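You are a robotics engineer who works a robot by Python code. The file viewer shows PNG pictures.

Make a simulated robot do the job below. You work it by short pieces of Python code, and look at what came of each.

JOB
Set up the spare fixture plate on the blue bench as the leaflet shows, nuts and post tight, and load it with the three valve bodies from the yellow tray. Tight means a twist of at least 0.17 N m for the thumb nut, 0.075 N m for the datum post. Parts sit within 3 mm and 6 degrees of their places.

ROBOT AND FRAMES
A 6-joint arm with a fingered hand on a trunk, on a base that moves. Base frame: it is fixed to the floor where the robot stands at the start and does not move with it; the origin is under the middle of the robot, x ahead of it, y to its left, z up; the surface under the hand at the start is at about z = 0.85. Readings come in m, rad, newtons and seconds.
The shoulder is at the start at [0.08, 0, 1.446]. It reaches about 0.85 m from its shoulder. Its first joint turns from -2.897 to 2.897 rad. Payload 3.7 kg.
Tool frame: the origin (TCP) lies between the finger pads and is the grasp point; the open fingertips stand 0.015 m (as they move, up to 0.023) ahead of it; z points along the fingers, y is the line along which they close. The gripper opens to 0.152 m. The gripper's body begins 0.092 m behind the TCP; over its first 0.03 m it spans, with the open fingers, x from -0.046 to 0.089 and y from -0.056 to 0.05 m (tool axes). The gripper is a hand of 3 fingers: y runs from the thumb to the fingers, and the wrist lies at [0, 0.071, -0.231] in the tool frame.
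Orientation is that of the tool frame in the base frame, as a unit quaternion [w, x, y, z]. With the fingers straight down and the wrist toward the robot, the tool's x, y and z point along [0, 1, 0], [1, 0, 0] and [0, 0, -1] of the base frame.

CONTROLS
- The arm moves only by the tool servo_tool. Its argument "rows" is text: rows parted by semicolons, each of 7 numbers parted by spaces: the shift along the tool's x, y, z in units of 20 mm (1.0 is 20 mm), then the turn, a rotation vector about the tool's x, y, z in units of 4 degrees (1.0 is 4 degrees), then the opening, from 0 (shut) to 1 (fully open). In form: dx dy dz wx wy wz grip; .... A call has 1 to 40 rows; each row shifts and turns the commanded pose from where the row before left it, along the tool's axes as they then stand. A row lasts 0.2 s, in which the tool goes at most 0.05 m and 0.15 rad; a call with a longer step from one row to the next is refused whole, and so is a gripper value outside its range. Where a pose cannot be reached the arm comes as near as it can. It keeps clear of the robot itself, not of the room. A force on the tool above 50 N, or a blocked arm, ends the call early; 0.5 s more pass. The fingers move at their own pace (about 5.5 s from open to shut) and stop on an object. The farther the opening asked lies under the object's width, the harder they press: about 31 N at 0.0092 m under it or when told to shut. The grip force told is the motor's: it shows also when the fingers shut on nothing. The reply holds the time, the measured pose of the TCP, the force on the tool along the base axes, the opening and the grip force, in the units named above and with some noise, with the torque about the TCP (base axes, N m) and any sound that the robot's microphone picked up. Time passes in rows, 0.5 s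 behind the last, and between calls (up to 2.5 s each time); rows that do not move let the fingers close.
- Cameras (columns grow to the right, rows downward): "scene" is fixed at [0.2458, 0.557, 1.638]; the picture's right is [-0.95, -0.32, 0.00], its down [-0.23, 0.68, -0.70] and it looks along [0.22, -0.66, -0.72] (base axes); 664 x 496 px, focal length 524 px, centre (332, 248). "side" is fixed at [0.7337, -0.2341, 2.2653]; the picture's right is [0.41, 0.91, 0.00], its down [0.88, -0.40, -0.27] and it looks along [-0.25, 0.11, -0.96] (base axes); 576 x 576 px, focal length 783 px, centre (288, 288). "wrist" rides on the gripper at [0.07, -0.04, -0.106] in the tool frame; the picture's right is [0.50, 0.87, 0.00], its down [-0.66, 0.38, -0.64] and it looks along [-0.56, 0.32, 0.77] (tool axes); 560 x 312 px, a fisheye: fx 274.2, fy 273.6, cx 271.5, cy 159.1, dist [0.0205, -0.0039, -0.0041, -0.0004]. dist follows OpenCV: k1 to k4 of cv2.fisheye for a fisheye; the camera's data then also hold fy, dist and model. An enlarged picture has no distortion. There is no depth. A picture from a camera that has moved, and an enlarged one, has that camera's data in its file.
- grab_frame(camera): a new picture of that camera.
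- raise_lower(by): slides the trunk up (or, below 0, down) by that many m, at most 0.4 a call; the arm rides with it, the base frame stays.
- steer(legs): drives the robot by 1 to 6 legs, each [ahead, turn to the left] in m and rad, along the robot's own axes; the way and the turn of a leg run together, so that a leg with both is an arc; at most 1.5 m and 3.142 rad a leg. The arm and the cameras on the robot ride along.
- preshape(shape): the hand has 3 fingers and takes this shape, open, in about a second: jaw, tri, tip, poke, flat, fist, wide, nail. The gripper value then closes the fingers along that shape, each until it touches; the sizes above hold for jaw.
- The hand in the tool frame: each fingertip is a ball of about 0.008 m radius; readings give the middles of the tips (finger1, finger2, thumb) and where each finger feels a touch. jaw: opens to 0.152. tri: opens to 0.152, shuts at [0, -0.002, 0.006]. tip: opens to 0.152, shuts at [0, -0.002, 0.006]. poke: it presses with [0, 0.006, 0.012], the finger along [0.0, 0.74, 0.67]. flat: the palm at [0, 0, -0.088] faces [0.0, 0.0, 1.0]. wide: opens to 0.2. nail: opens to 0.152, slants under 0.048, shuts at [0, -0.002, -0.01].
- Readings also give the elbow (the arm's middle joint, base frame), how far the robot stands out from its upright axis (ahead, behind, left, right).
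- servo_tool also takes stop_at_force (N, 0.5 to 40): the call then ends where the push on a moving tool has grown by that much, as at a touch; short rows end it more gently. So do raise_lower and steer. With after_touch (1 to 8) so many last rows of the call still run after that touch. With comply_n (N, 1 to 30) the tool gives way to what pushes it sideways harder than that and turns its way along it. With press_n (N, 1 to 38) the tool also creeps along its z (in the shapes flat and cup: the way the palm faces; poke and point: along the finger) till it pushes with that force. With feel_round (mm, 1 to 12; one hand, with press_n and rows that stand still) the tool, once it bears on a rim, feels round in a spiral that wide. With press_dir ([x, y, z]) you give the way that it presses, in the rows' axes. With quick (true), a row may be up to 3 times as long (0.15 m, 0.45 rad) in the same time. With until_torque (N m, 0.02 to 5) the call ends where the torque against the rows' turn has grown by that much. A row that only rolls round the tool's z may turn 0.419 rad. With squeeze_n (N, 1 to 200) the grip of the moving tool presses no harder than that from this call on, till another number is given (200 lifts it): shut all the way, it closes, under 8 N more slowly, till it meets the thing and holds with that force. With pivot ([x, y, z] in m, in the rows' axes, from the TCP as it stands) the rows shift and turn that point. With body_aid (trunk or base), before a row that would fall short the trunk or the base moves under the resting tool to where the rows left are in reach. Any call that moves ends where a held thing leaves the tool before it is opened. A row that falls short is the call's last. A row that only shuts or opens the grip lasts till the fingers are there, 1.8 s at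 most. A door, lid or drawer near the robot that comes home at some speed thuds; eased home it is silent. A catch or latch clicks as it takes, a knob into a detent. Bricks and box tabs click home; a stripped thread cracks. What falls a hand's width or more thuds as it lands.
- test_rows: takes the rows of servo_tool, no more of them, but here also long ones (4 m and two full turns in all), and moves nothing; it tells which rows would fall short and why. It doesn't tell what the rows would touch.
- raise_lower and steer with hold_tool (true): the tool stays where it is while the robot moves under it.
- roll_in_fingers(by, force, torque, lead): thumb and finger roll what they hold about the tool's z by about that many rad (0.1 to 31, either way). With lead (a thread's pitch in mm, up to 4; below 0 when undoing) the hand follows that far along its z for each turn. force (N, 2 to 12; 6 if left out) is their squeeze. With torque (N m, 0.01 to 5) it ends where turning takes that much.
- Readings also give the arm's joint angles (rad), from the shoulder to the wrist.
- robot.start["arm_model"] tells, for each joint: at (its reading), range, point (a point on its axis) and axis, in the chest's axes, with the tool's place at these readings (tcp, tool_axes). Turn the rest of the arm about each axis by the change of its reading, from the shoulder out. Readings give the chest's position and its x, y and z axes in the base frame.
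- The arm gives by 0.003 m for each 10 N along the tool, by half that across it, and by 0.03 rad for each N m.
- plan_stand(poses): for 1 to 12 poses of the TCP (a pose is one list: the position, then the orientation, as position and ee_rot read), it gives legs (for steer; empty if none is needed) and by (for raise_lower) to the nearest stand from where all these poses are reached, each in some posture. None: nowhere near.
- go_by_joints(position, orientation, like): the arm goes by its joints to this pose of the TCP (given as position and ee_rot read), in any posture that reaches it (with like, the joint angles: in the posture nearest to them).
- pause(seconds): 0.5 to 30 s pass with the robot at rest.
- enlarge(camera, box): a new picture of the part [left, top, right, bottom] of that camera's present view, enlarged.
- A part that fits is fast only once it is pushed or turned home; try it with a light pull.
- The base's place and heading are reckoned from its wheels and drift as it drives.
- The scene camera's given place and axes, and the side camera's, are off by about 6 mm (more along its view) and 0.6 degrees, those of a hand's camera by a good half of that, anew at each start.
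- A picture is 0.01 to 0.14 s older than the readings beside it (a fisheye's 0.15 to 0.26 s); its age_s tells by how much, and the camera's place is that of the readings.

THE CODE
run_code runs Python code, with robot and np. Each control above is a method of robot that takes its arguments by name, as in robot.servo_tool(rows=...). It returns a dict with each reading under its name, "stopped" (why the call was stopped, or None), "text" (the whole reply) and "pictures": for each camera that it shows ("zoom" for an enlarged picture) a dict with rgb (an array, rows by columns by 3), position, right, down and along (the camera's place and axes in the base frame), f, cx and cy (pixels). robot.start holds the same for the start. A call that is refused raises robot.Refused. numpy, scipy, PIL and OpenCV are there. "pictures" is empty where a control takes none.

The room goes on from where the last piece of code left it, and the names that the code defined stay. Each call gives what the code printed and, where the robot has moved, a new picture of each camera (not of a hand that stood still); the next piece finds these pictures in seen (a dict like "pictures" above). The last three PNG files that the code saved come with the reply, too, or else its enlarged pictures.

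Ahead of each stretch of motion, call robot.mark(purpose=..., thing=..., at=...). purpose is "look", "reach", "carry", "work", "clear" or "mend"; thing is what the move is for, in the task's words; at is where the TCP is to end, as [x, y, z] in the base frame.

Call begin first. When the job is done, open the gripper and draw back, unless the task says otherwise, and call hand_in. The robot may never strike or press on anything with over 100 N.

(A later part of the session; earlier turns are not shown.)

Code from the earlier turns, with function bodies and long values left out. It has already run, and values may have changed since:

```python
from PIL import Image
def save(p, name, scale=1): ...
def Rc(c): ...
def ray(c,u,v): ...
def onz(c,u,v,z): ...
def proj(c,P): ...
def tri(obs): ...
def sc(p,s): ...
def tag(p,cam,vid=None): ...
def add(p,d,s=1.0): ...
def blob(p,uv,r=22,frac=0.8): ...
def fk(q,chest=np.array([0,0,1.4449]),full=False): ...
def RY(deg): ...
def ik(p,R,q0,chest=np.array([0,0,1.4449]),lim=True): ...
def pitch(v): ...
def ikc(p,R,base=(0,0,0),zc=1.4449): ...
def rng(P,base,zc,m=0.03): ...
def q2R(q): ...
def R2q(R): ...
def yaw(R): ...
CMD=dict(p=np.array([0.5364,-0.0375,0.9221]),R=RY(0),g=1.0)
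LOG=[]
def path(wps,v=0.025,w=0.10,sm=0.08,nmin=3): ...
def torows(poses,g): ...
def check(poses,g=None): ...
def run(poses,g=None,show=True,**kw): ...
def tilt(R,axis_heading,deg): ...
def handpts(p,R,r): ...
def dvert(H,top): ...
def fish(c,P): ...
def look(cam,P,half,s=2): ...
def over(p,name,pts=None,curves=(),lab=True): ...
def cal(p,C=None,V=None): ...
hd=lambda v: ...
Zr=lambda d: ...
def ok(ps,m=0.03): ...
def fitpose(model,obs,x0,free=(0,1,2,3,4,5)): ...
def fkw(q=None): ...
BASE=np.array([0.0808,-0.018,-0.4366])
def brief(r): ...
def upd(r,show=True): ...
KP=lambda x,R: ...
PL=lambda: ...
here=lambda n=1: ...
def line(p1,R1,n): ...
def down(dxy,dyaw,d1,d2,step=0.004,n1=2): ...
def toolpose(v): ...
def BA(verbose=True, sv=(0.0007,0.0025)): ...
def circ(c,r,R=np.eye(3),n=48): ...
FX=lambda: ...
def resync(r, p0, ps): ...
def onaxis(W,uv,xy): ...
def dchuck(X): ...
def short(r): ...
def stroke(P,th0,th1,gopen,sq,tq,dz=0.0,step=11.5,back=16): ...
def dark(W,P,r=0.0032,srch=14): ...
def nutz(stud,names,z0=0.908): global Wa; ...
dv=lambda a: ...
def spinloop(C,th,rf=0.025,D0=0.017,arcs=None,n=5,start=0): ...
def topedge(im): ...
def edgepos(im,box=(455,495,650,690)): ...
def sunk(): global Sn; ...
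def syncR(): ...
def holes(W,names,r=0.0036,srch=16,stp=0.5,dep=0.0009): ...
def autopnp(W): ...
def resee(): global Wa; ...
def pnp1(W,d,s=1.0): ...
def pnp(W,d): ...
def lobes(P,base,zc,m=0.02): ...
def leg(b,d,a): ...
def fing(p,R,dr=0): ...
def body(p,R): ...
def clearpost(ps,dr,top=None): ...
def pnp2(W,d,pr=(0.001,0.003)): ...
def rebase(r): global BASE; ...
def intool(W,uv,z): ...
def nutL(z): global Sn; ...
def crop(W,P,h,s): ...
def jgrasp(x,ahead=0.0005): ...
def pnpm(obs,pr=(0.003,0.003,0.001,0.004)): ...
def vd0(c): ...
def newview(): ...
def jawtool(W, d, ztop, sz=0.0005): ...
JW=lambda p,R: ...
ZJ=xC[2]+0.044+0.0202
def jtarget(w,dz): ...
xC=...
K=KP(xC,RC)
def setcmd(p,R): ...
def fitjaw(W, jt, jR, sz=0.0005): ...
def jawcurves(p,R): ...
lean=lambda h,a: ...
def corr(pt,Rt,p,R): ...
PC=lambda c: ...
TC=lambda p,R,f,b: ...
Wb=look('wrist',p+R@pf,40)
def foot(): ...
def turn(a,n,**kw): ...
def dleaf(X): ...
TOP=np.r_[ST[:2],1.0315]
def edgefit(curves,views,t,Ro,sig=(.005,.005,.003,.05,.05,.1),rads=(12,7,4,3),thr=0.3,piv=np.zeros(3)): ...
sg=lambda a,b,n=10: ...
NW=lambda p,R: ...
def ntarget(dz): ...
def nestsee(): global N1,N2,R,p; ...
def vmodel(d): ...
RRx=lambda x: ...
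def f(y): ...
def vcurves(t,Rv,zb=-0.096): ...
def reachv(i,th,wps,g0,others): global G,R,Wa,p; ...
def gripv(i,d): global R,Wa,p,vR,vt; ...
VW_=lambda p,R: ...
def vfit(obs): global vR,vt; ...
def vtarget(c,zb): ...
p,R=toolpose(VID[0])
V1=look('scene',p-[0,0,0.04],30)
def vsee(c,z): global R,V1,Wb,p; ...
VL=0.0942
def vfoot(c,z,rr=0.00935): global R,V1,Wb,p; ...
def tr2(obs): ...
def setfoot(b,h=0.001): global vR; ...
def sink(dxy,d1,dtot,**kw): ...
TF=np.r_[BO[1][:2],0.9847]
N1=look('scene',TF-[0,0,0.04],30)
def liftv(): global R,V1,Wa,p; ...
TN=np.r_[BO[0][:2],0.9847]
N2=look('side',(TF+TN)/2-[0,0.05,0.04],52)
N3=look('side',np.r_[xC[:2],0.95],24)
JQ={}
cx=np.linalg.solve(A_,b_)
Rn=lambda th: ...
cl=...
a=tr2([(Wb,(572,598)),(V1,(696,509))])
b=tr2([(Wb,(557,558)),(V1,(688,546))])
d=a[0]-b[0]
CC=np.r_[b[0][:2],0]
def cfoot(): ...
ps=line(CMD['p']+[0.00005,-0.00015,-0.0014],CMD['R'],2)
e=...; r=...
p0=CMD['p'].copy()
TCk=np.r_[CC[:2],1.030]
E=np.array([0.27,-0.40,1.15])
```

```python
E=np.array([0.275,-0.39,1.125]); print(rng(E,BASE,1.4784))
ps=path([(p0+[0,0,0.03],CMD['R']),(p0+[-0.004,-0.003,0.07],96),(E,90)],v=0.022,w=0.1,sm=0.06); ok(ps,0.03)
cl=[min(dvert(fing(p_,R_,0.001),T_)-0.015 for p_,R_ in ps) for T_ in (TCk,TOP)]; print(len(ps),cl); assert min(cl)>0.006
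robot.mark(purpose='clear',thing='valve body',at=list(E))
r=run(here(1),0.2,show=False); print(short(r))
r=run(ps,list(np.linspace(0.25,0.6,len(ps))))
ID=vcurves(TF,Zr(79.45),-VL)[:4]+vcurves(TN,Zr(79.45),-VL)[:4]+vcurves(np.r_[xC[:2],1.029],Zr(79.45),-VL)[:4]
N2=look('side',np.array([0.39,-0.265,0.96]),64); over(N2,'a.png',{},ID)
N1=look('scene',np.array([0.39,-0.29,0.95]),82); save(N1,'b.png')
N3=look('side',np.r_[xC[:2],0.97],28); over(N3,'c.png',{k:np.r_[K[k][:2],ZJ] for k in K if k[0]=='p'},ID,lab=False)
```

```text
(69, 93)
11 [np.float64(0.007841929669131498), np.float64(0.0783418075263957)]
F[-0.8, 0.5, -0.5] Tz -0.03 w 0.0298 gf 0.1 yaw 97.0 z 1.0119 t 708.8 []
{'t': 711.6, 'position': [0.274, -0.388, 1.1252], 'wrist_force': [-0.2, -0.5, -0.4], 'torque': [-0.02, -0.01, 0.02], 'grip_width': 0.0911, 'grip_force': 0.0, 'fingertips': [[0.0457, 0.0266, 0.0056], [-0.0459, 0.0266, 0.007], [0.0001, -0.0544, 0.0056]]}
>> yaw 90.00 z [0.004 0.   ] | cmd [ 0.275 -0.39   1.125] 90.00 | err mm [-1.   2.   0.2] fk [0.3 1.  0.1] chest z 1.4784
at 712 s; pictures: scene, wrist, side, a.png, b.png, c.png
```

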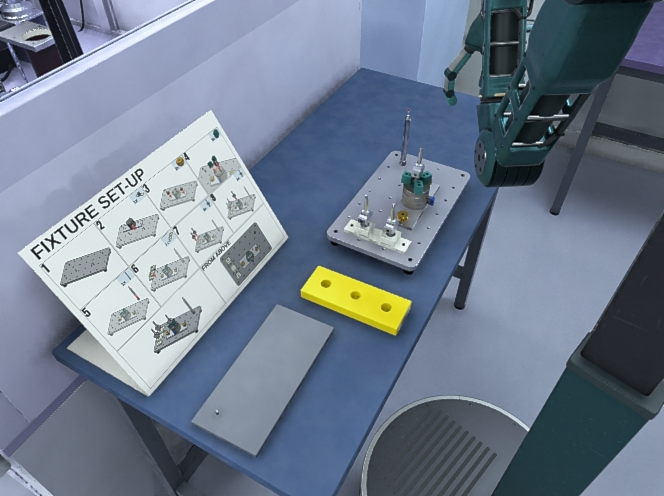

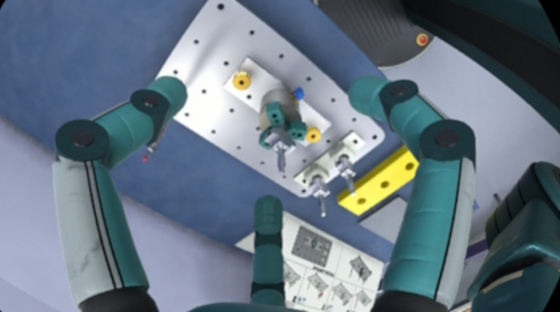

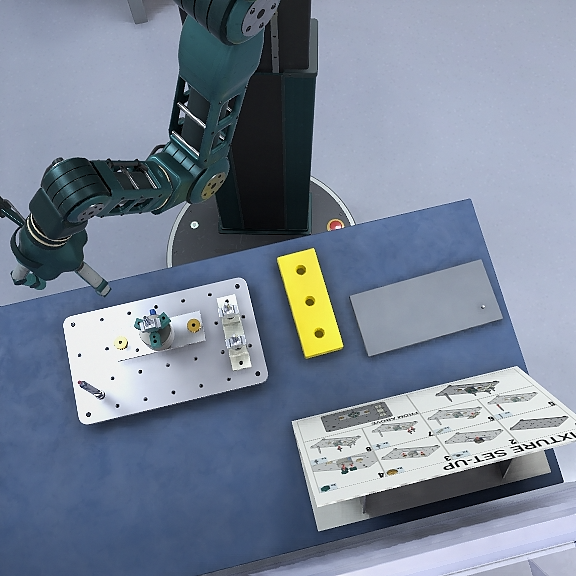

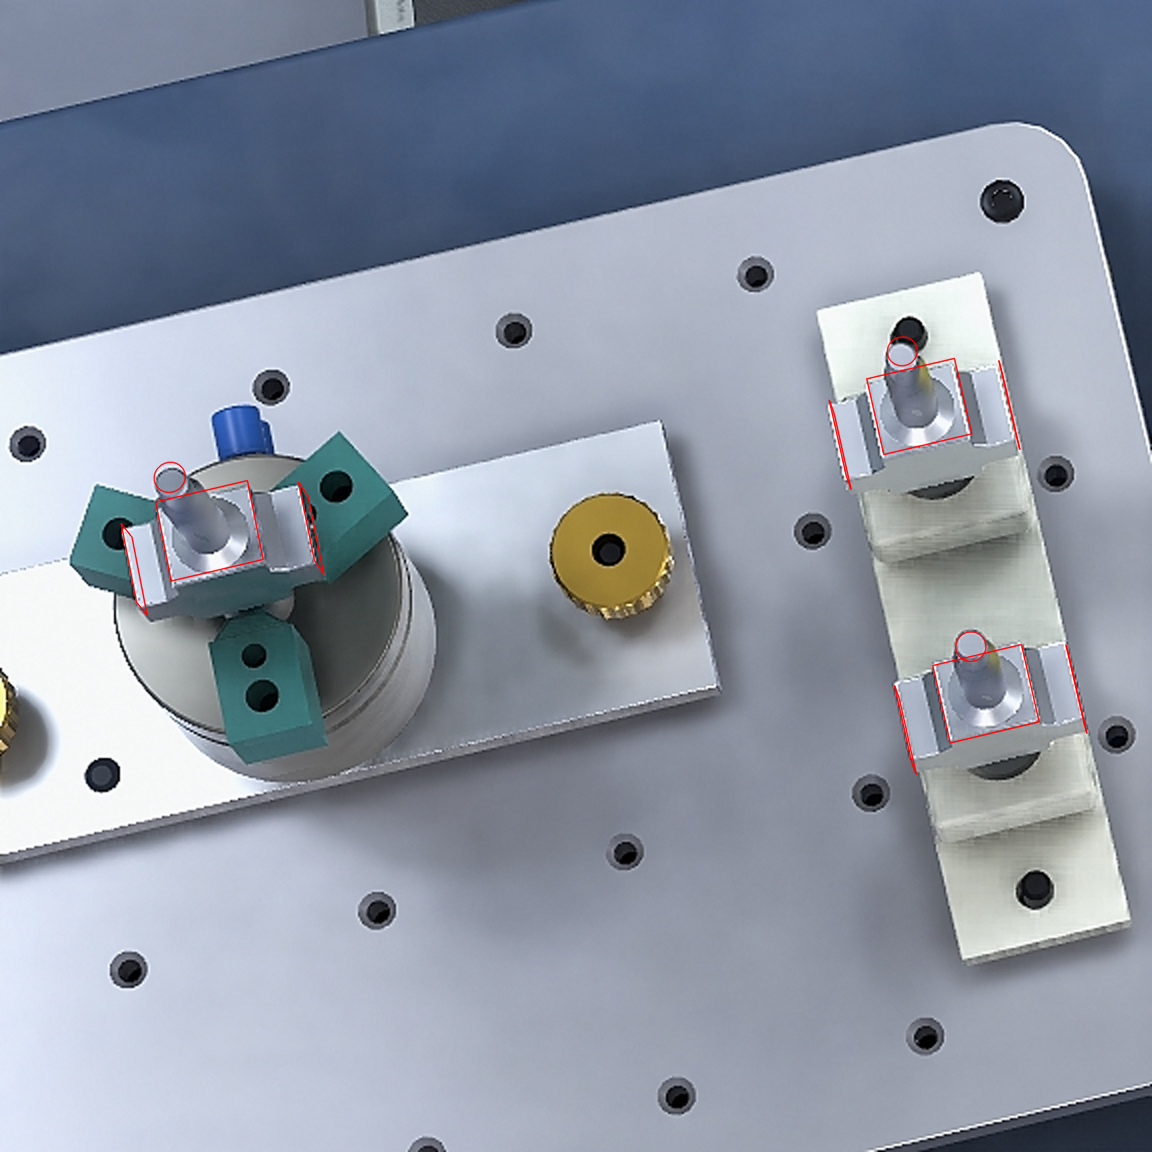

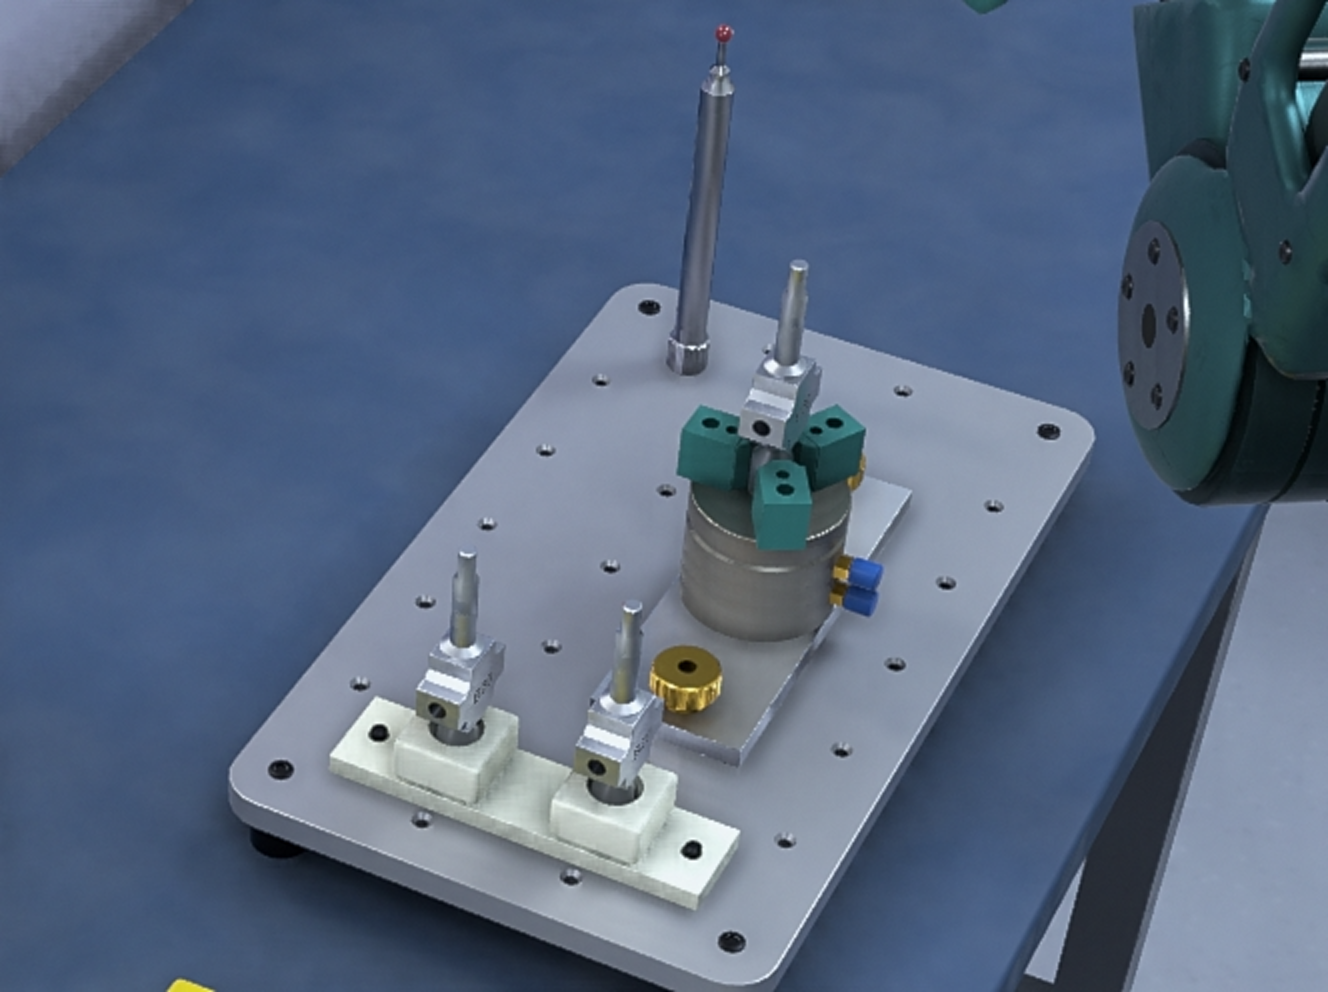

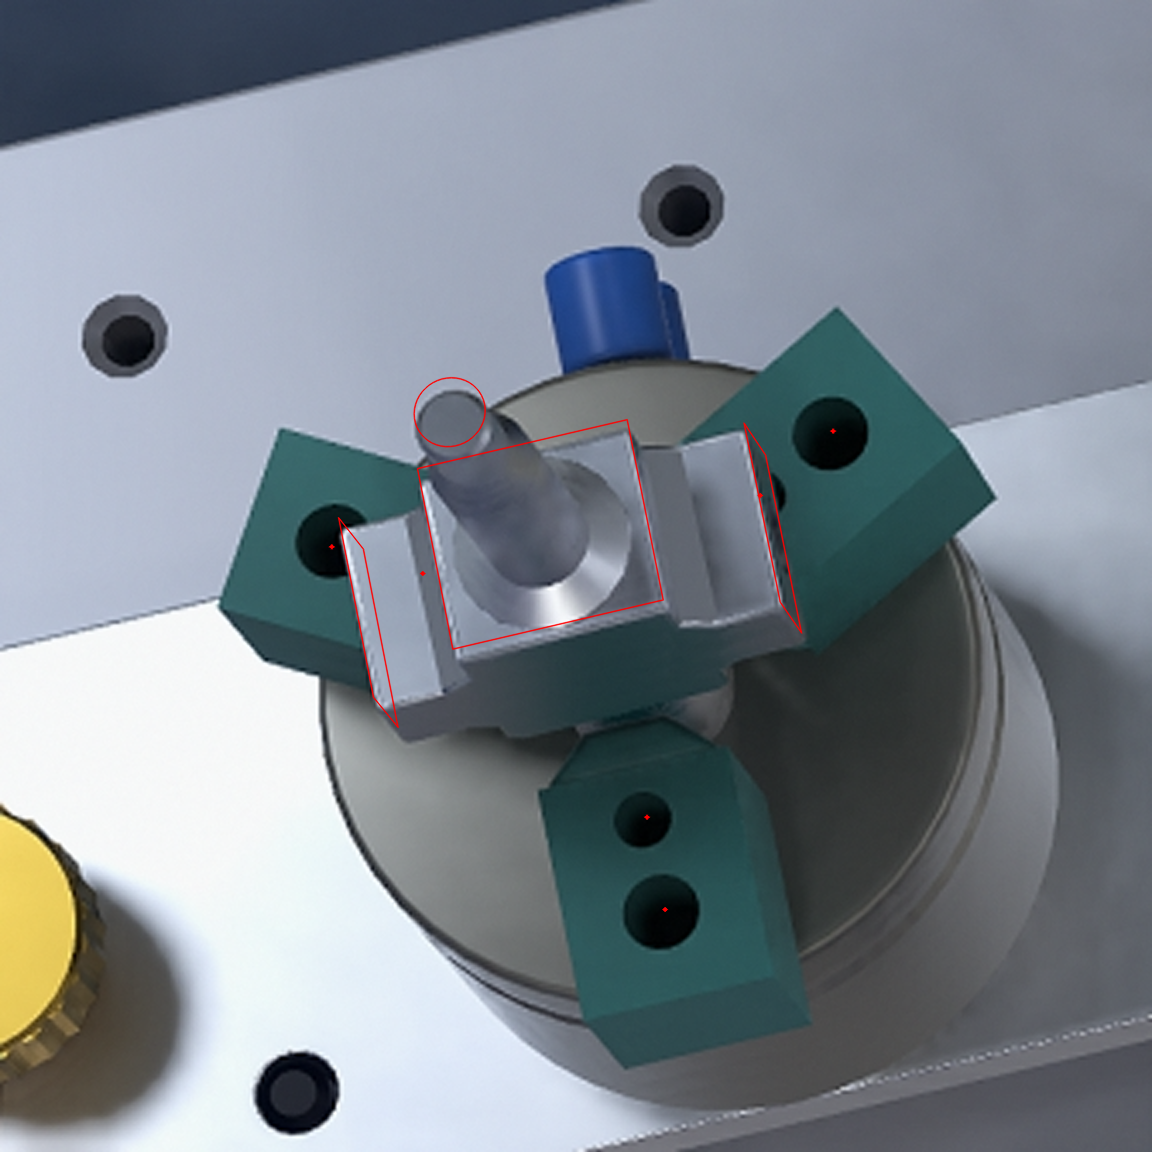

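```python
for c,n in (('side','a.png'),('scene','b.png')):
    Image.fromarray(np.hstack([robot.start['pictures'][c]['rgb'],robot.grab_frame(camera=c)['pictures'][c]['rgb']])).save(n)
print([(l['t'],x) for l in LOG for x in l['text'].split('\n') if any(w in x for w in ('sound','crack','thud','heard'))])
```

```text
[]
at 712 s; pictures: a.png, b.png
```

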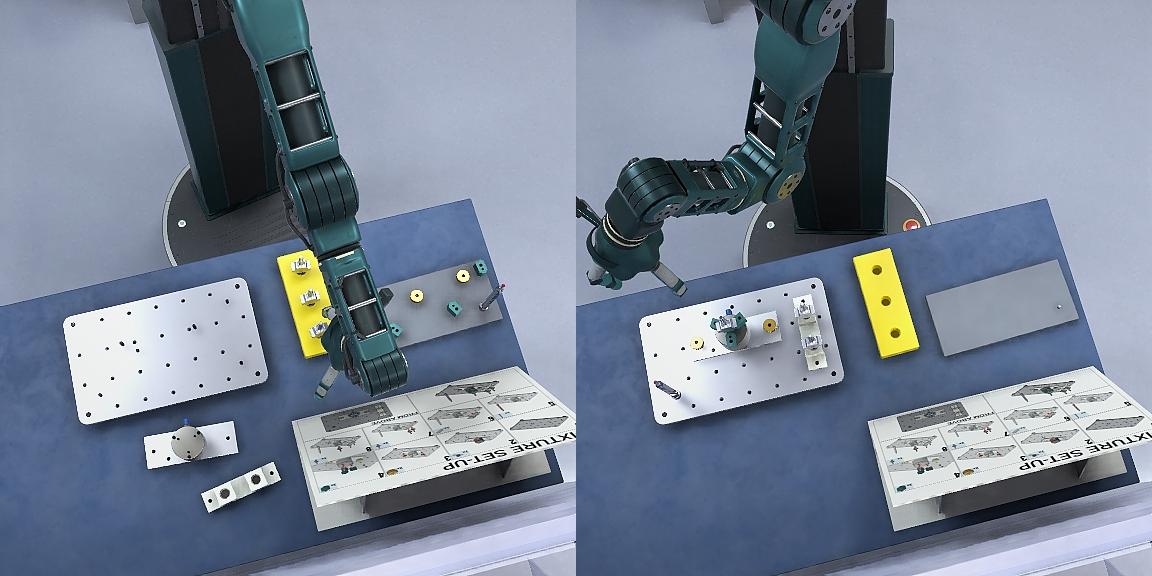

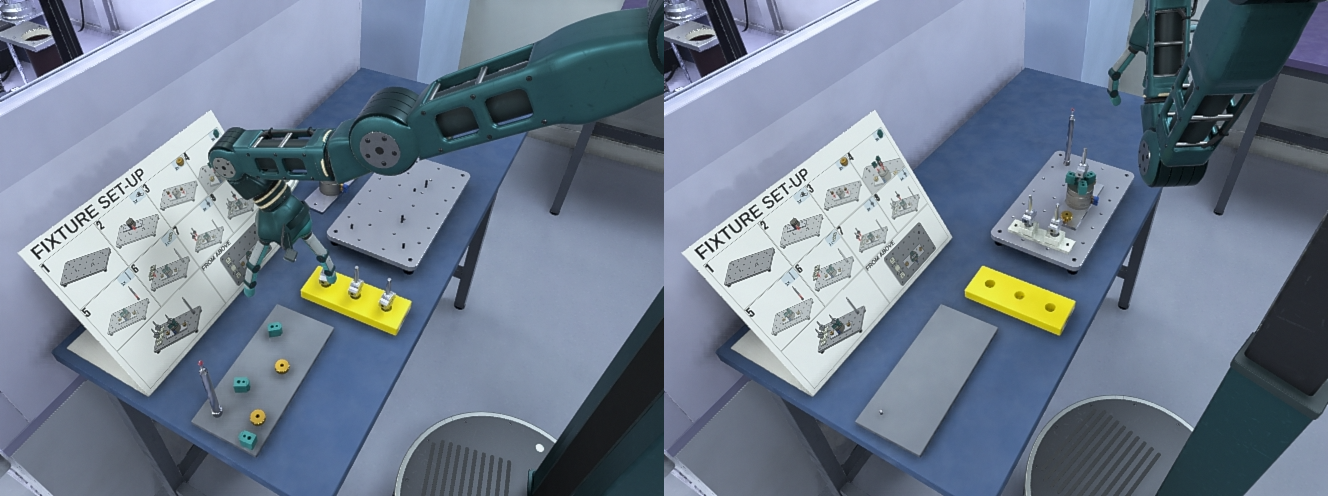

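Request:
hand_in()

```text
Handed in.
```

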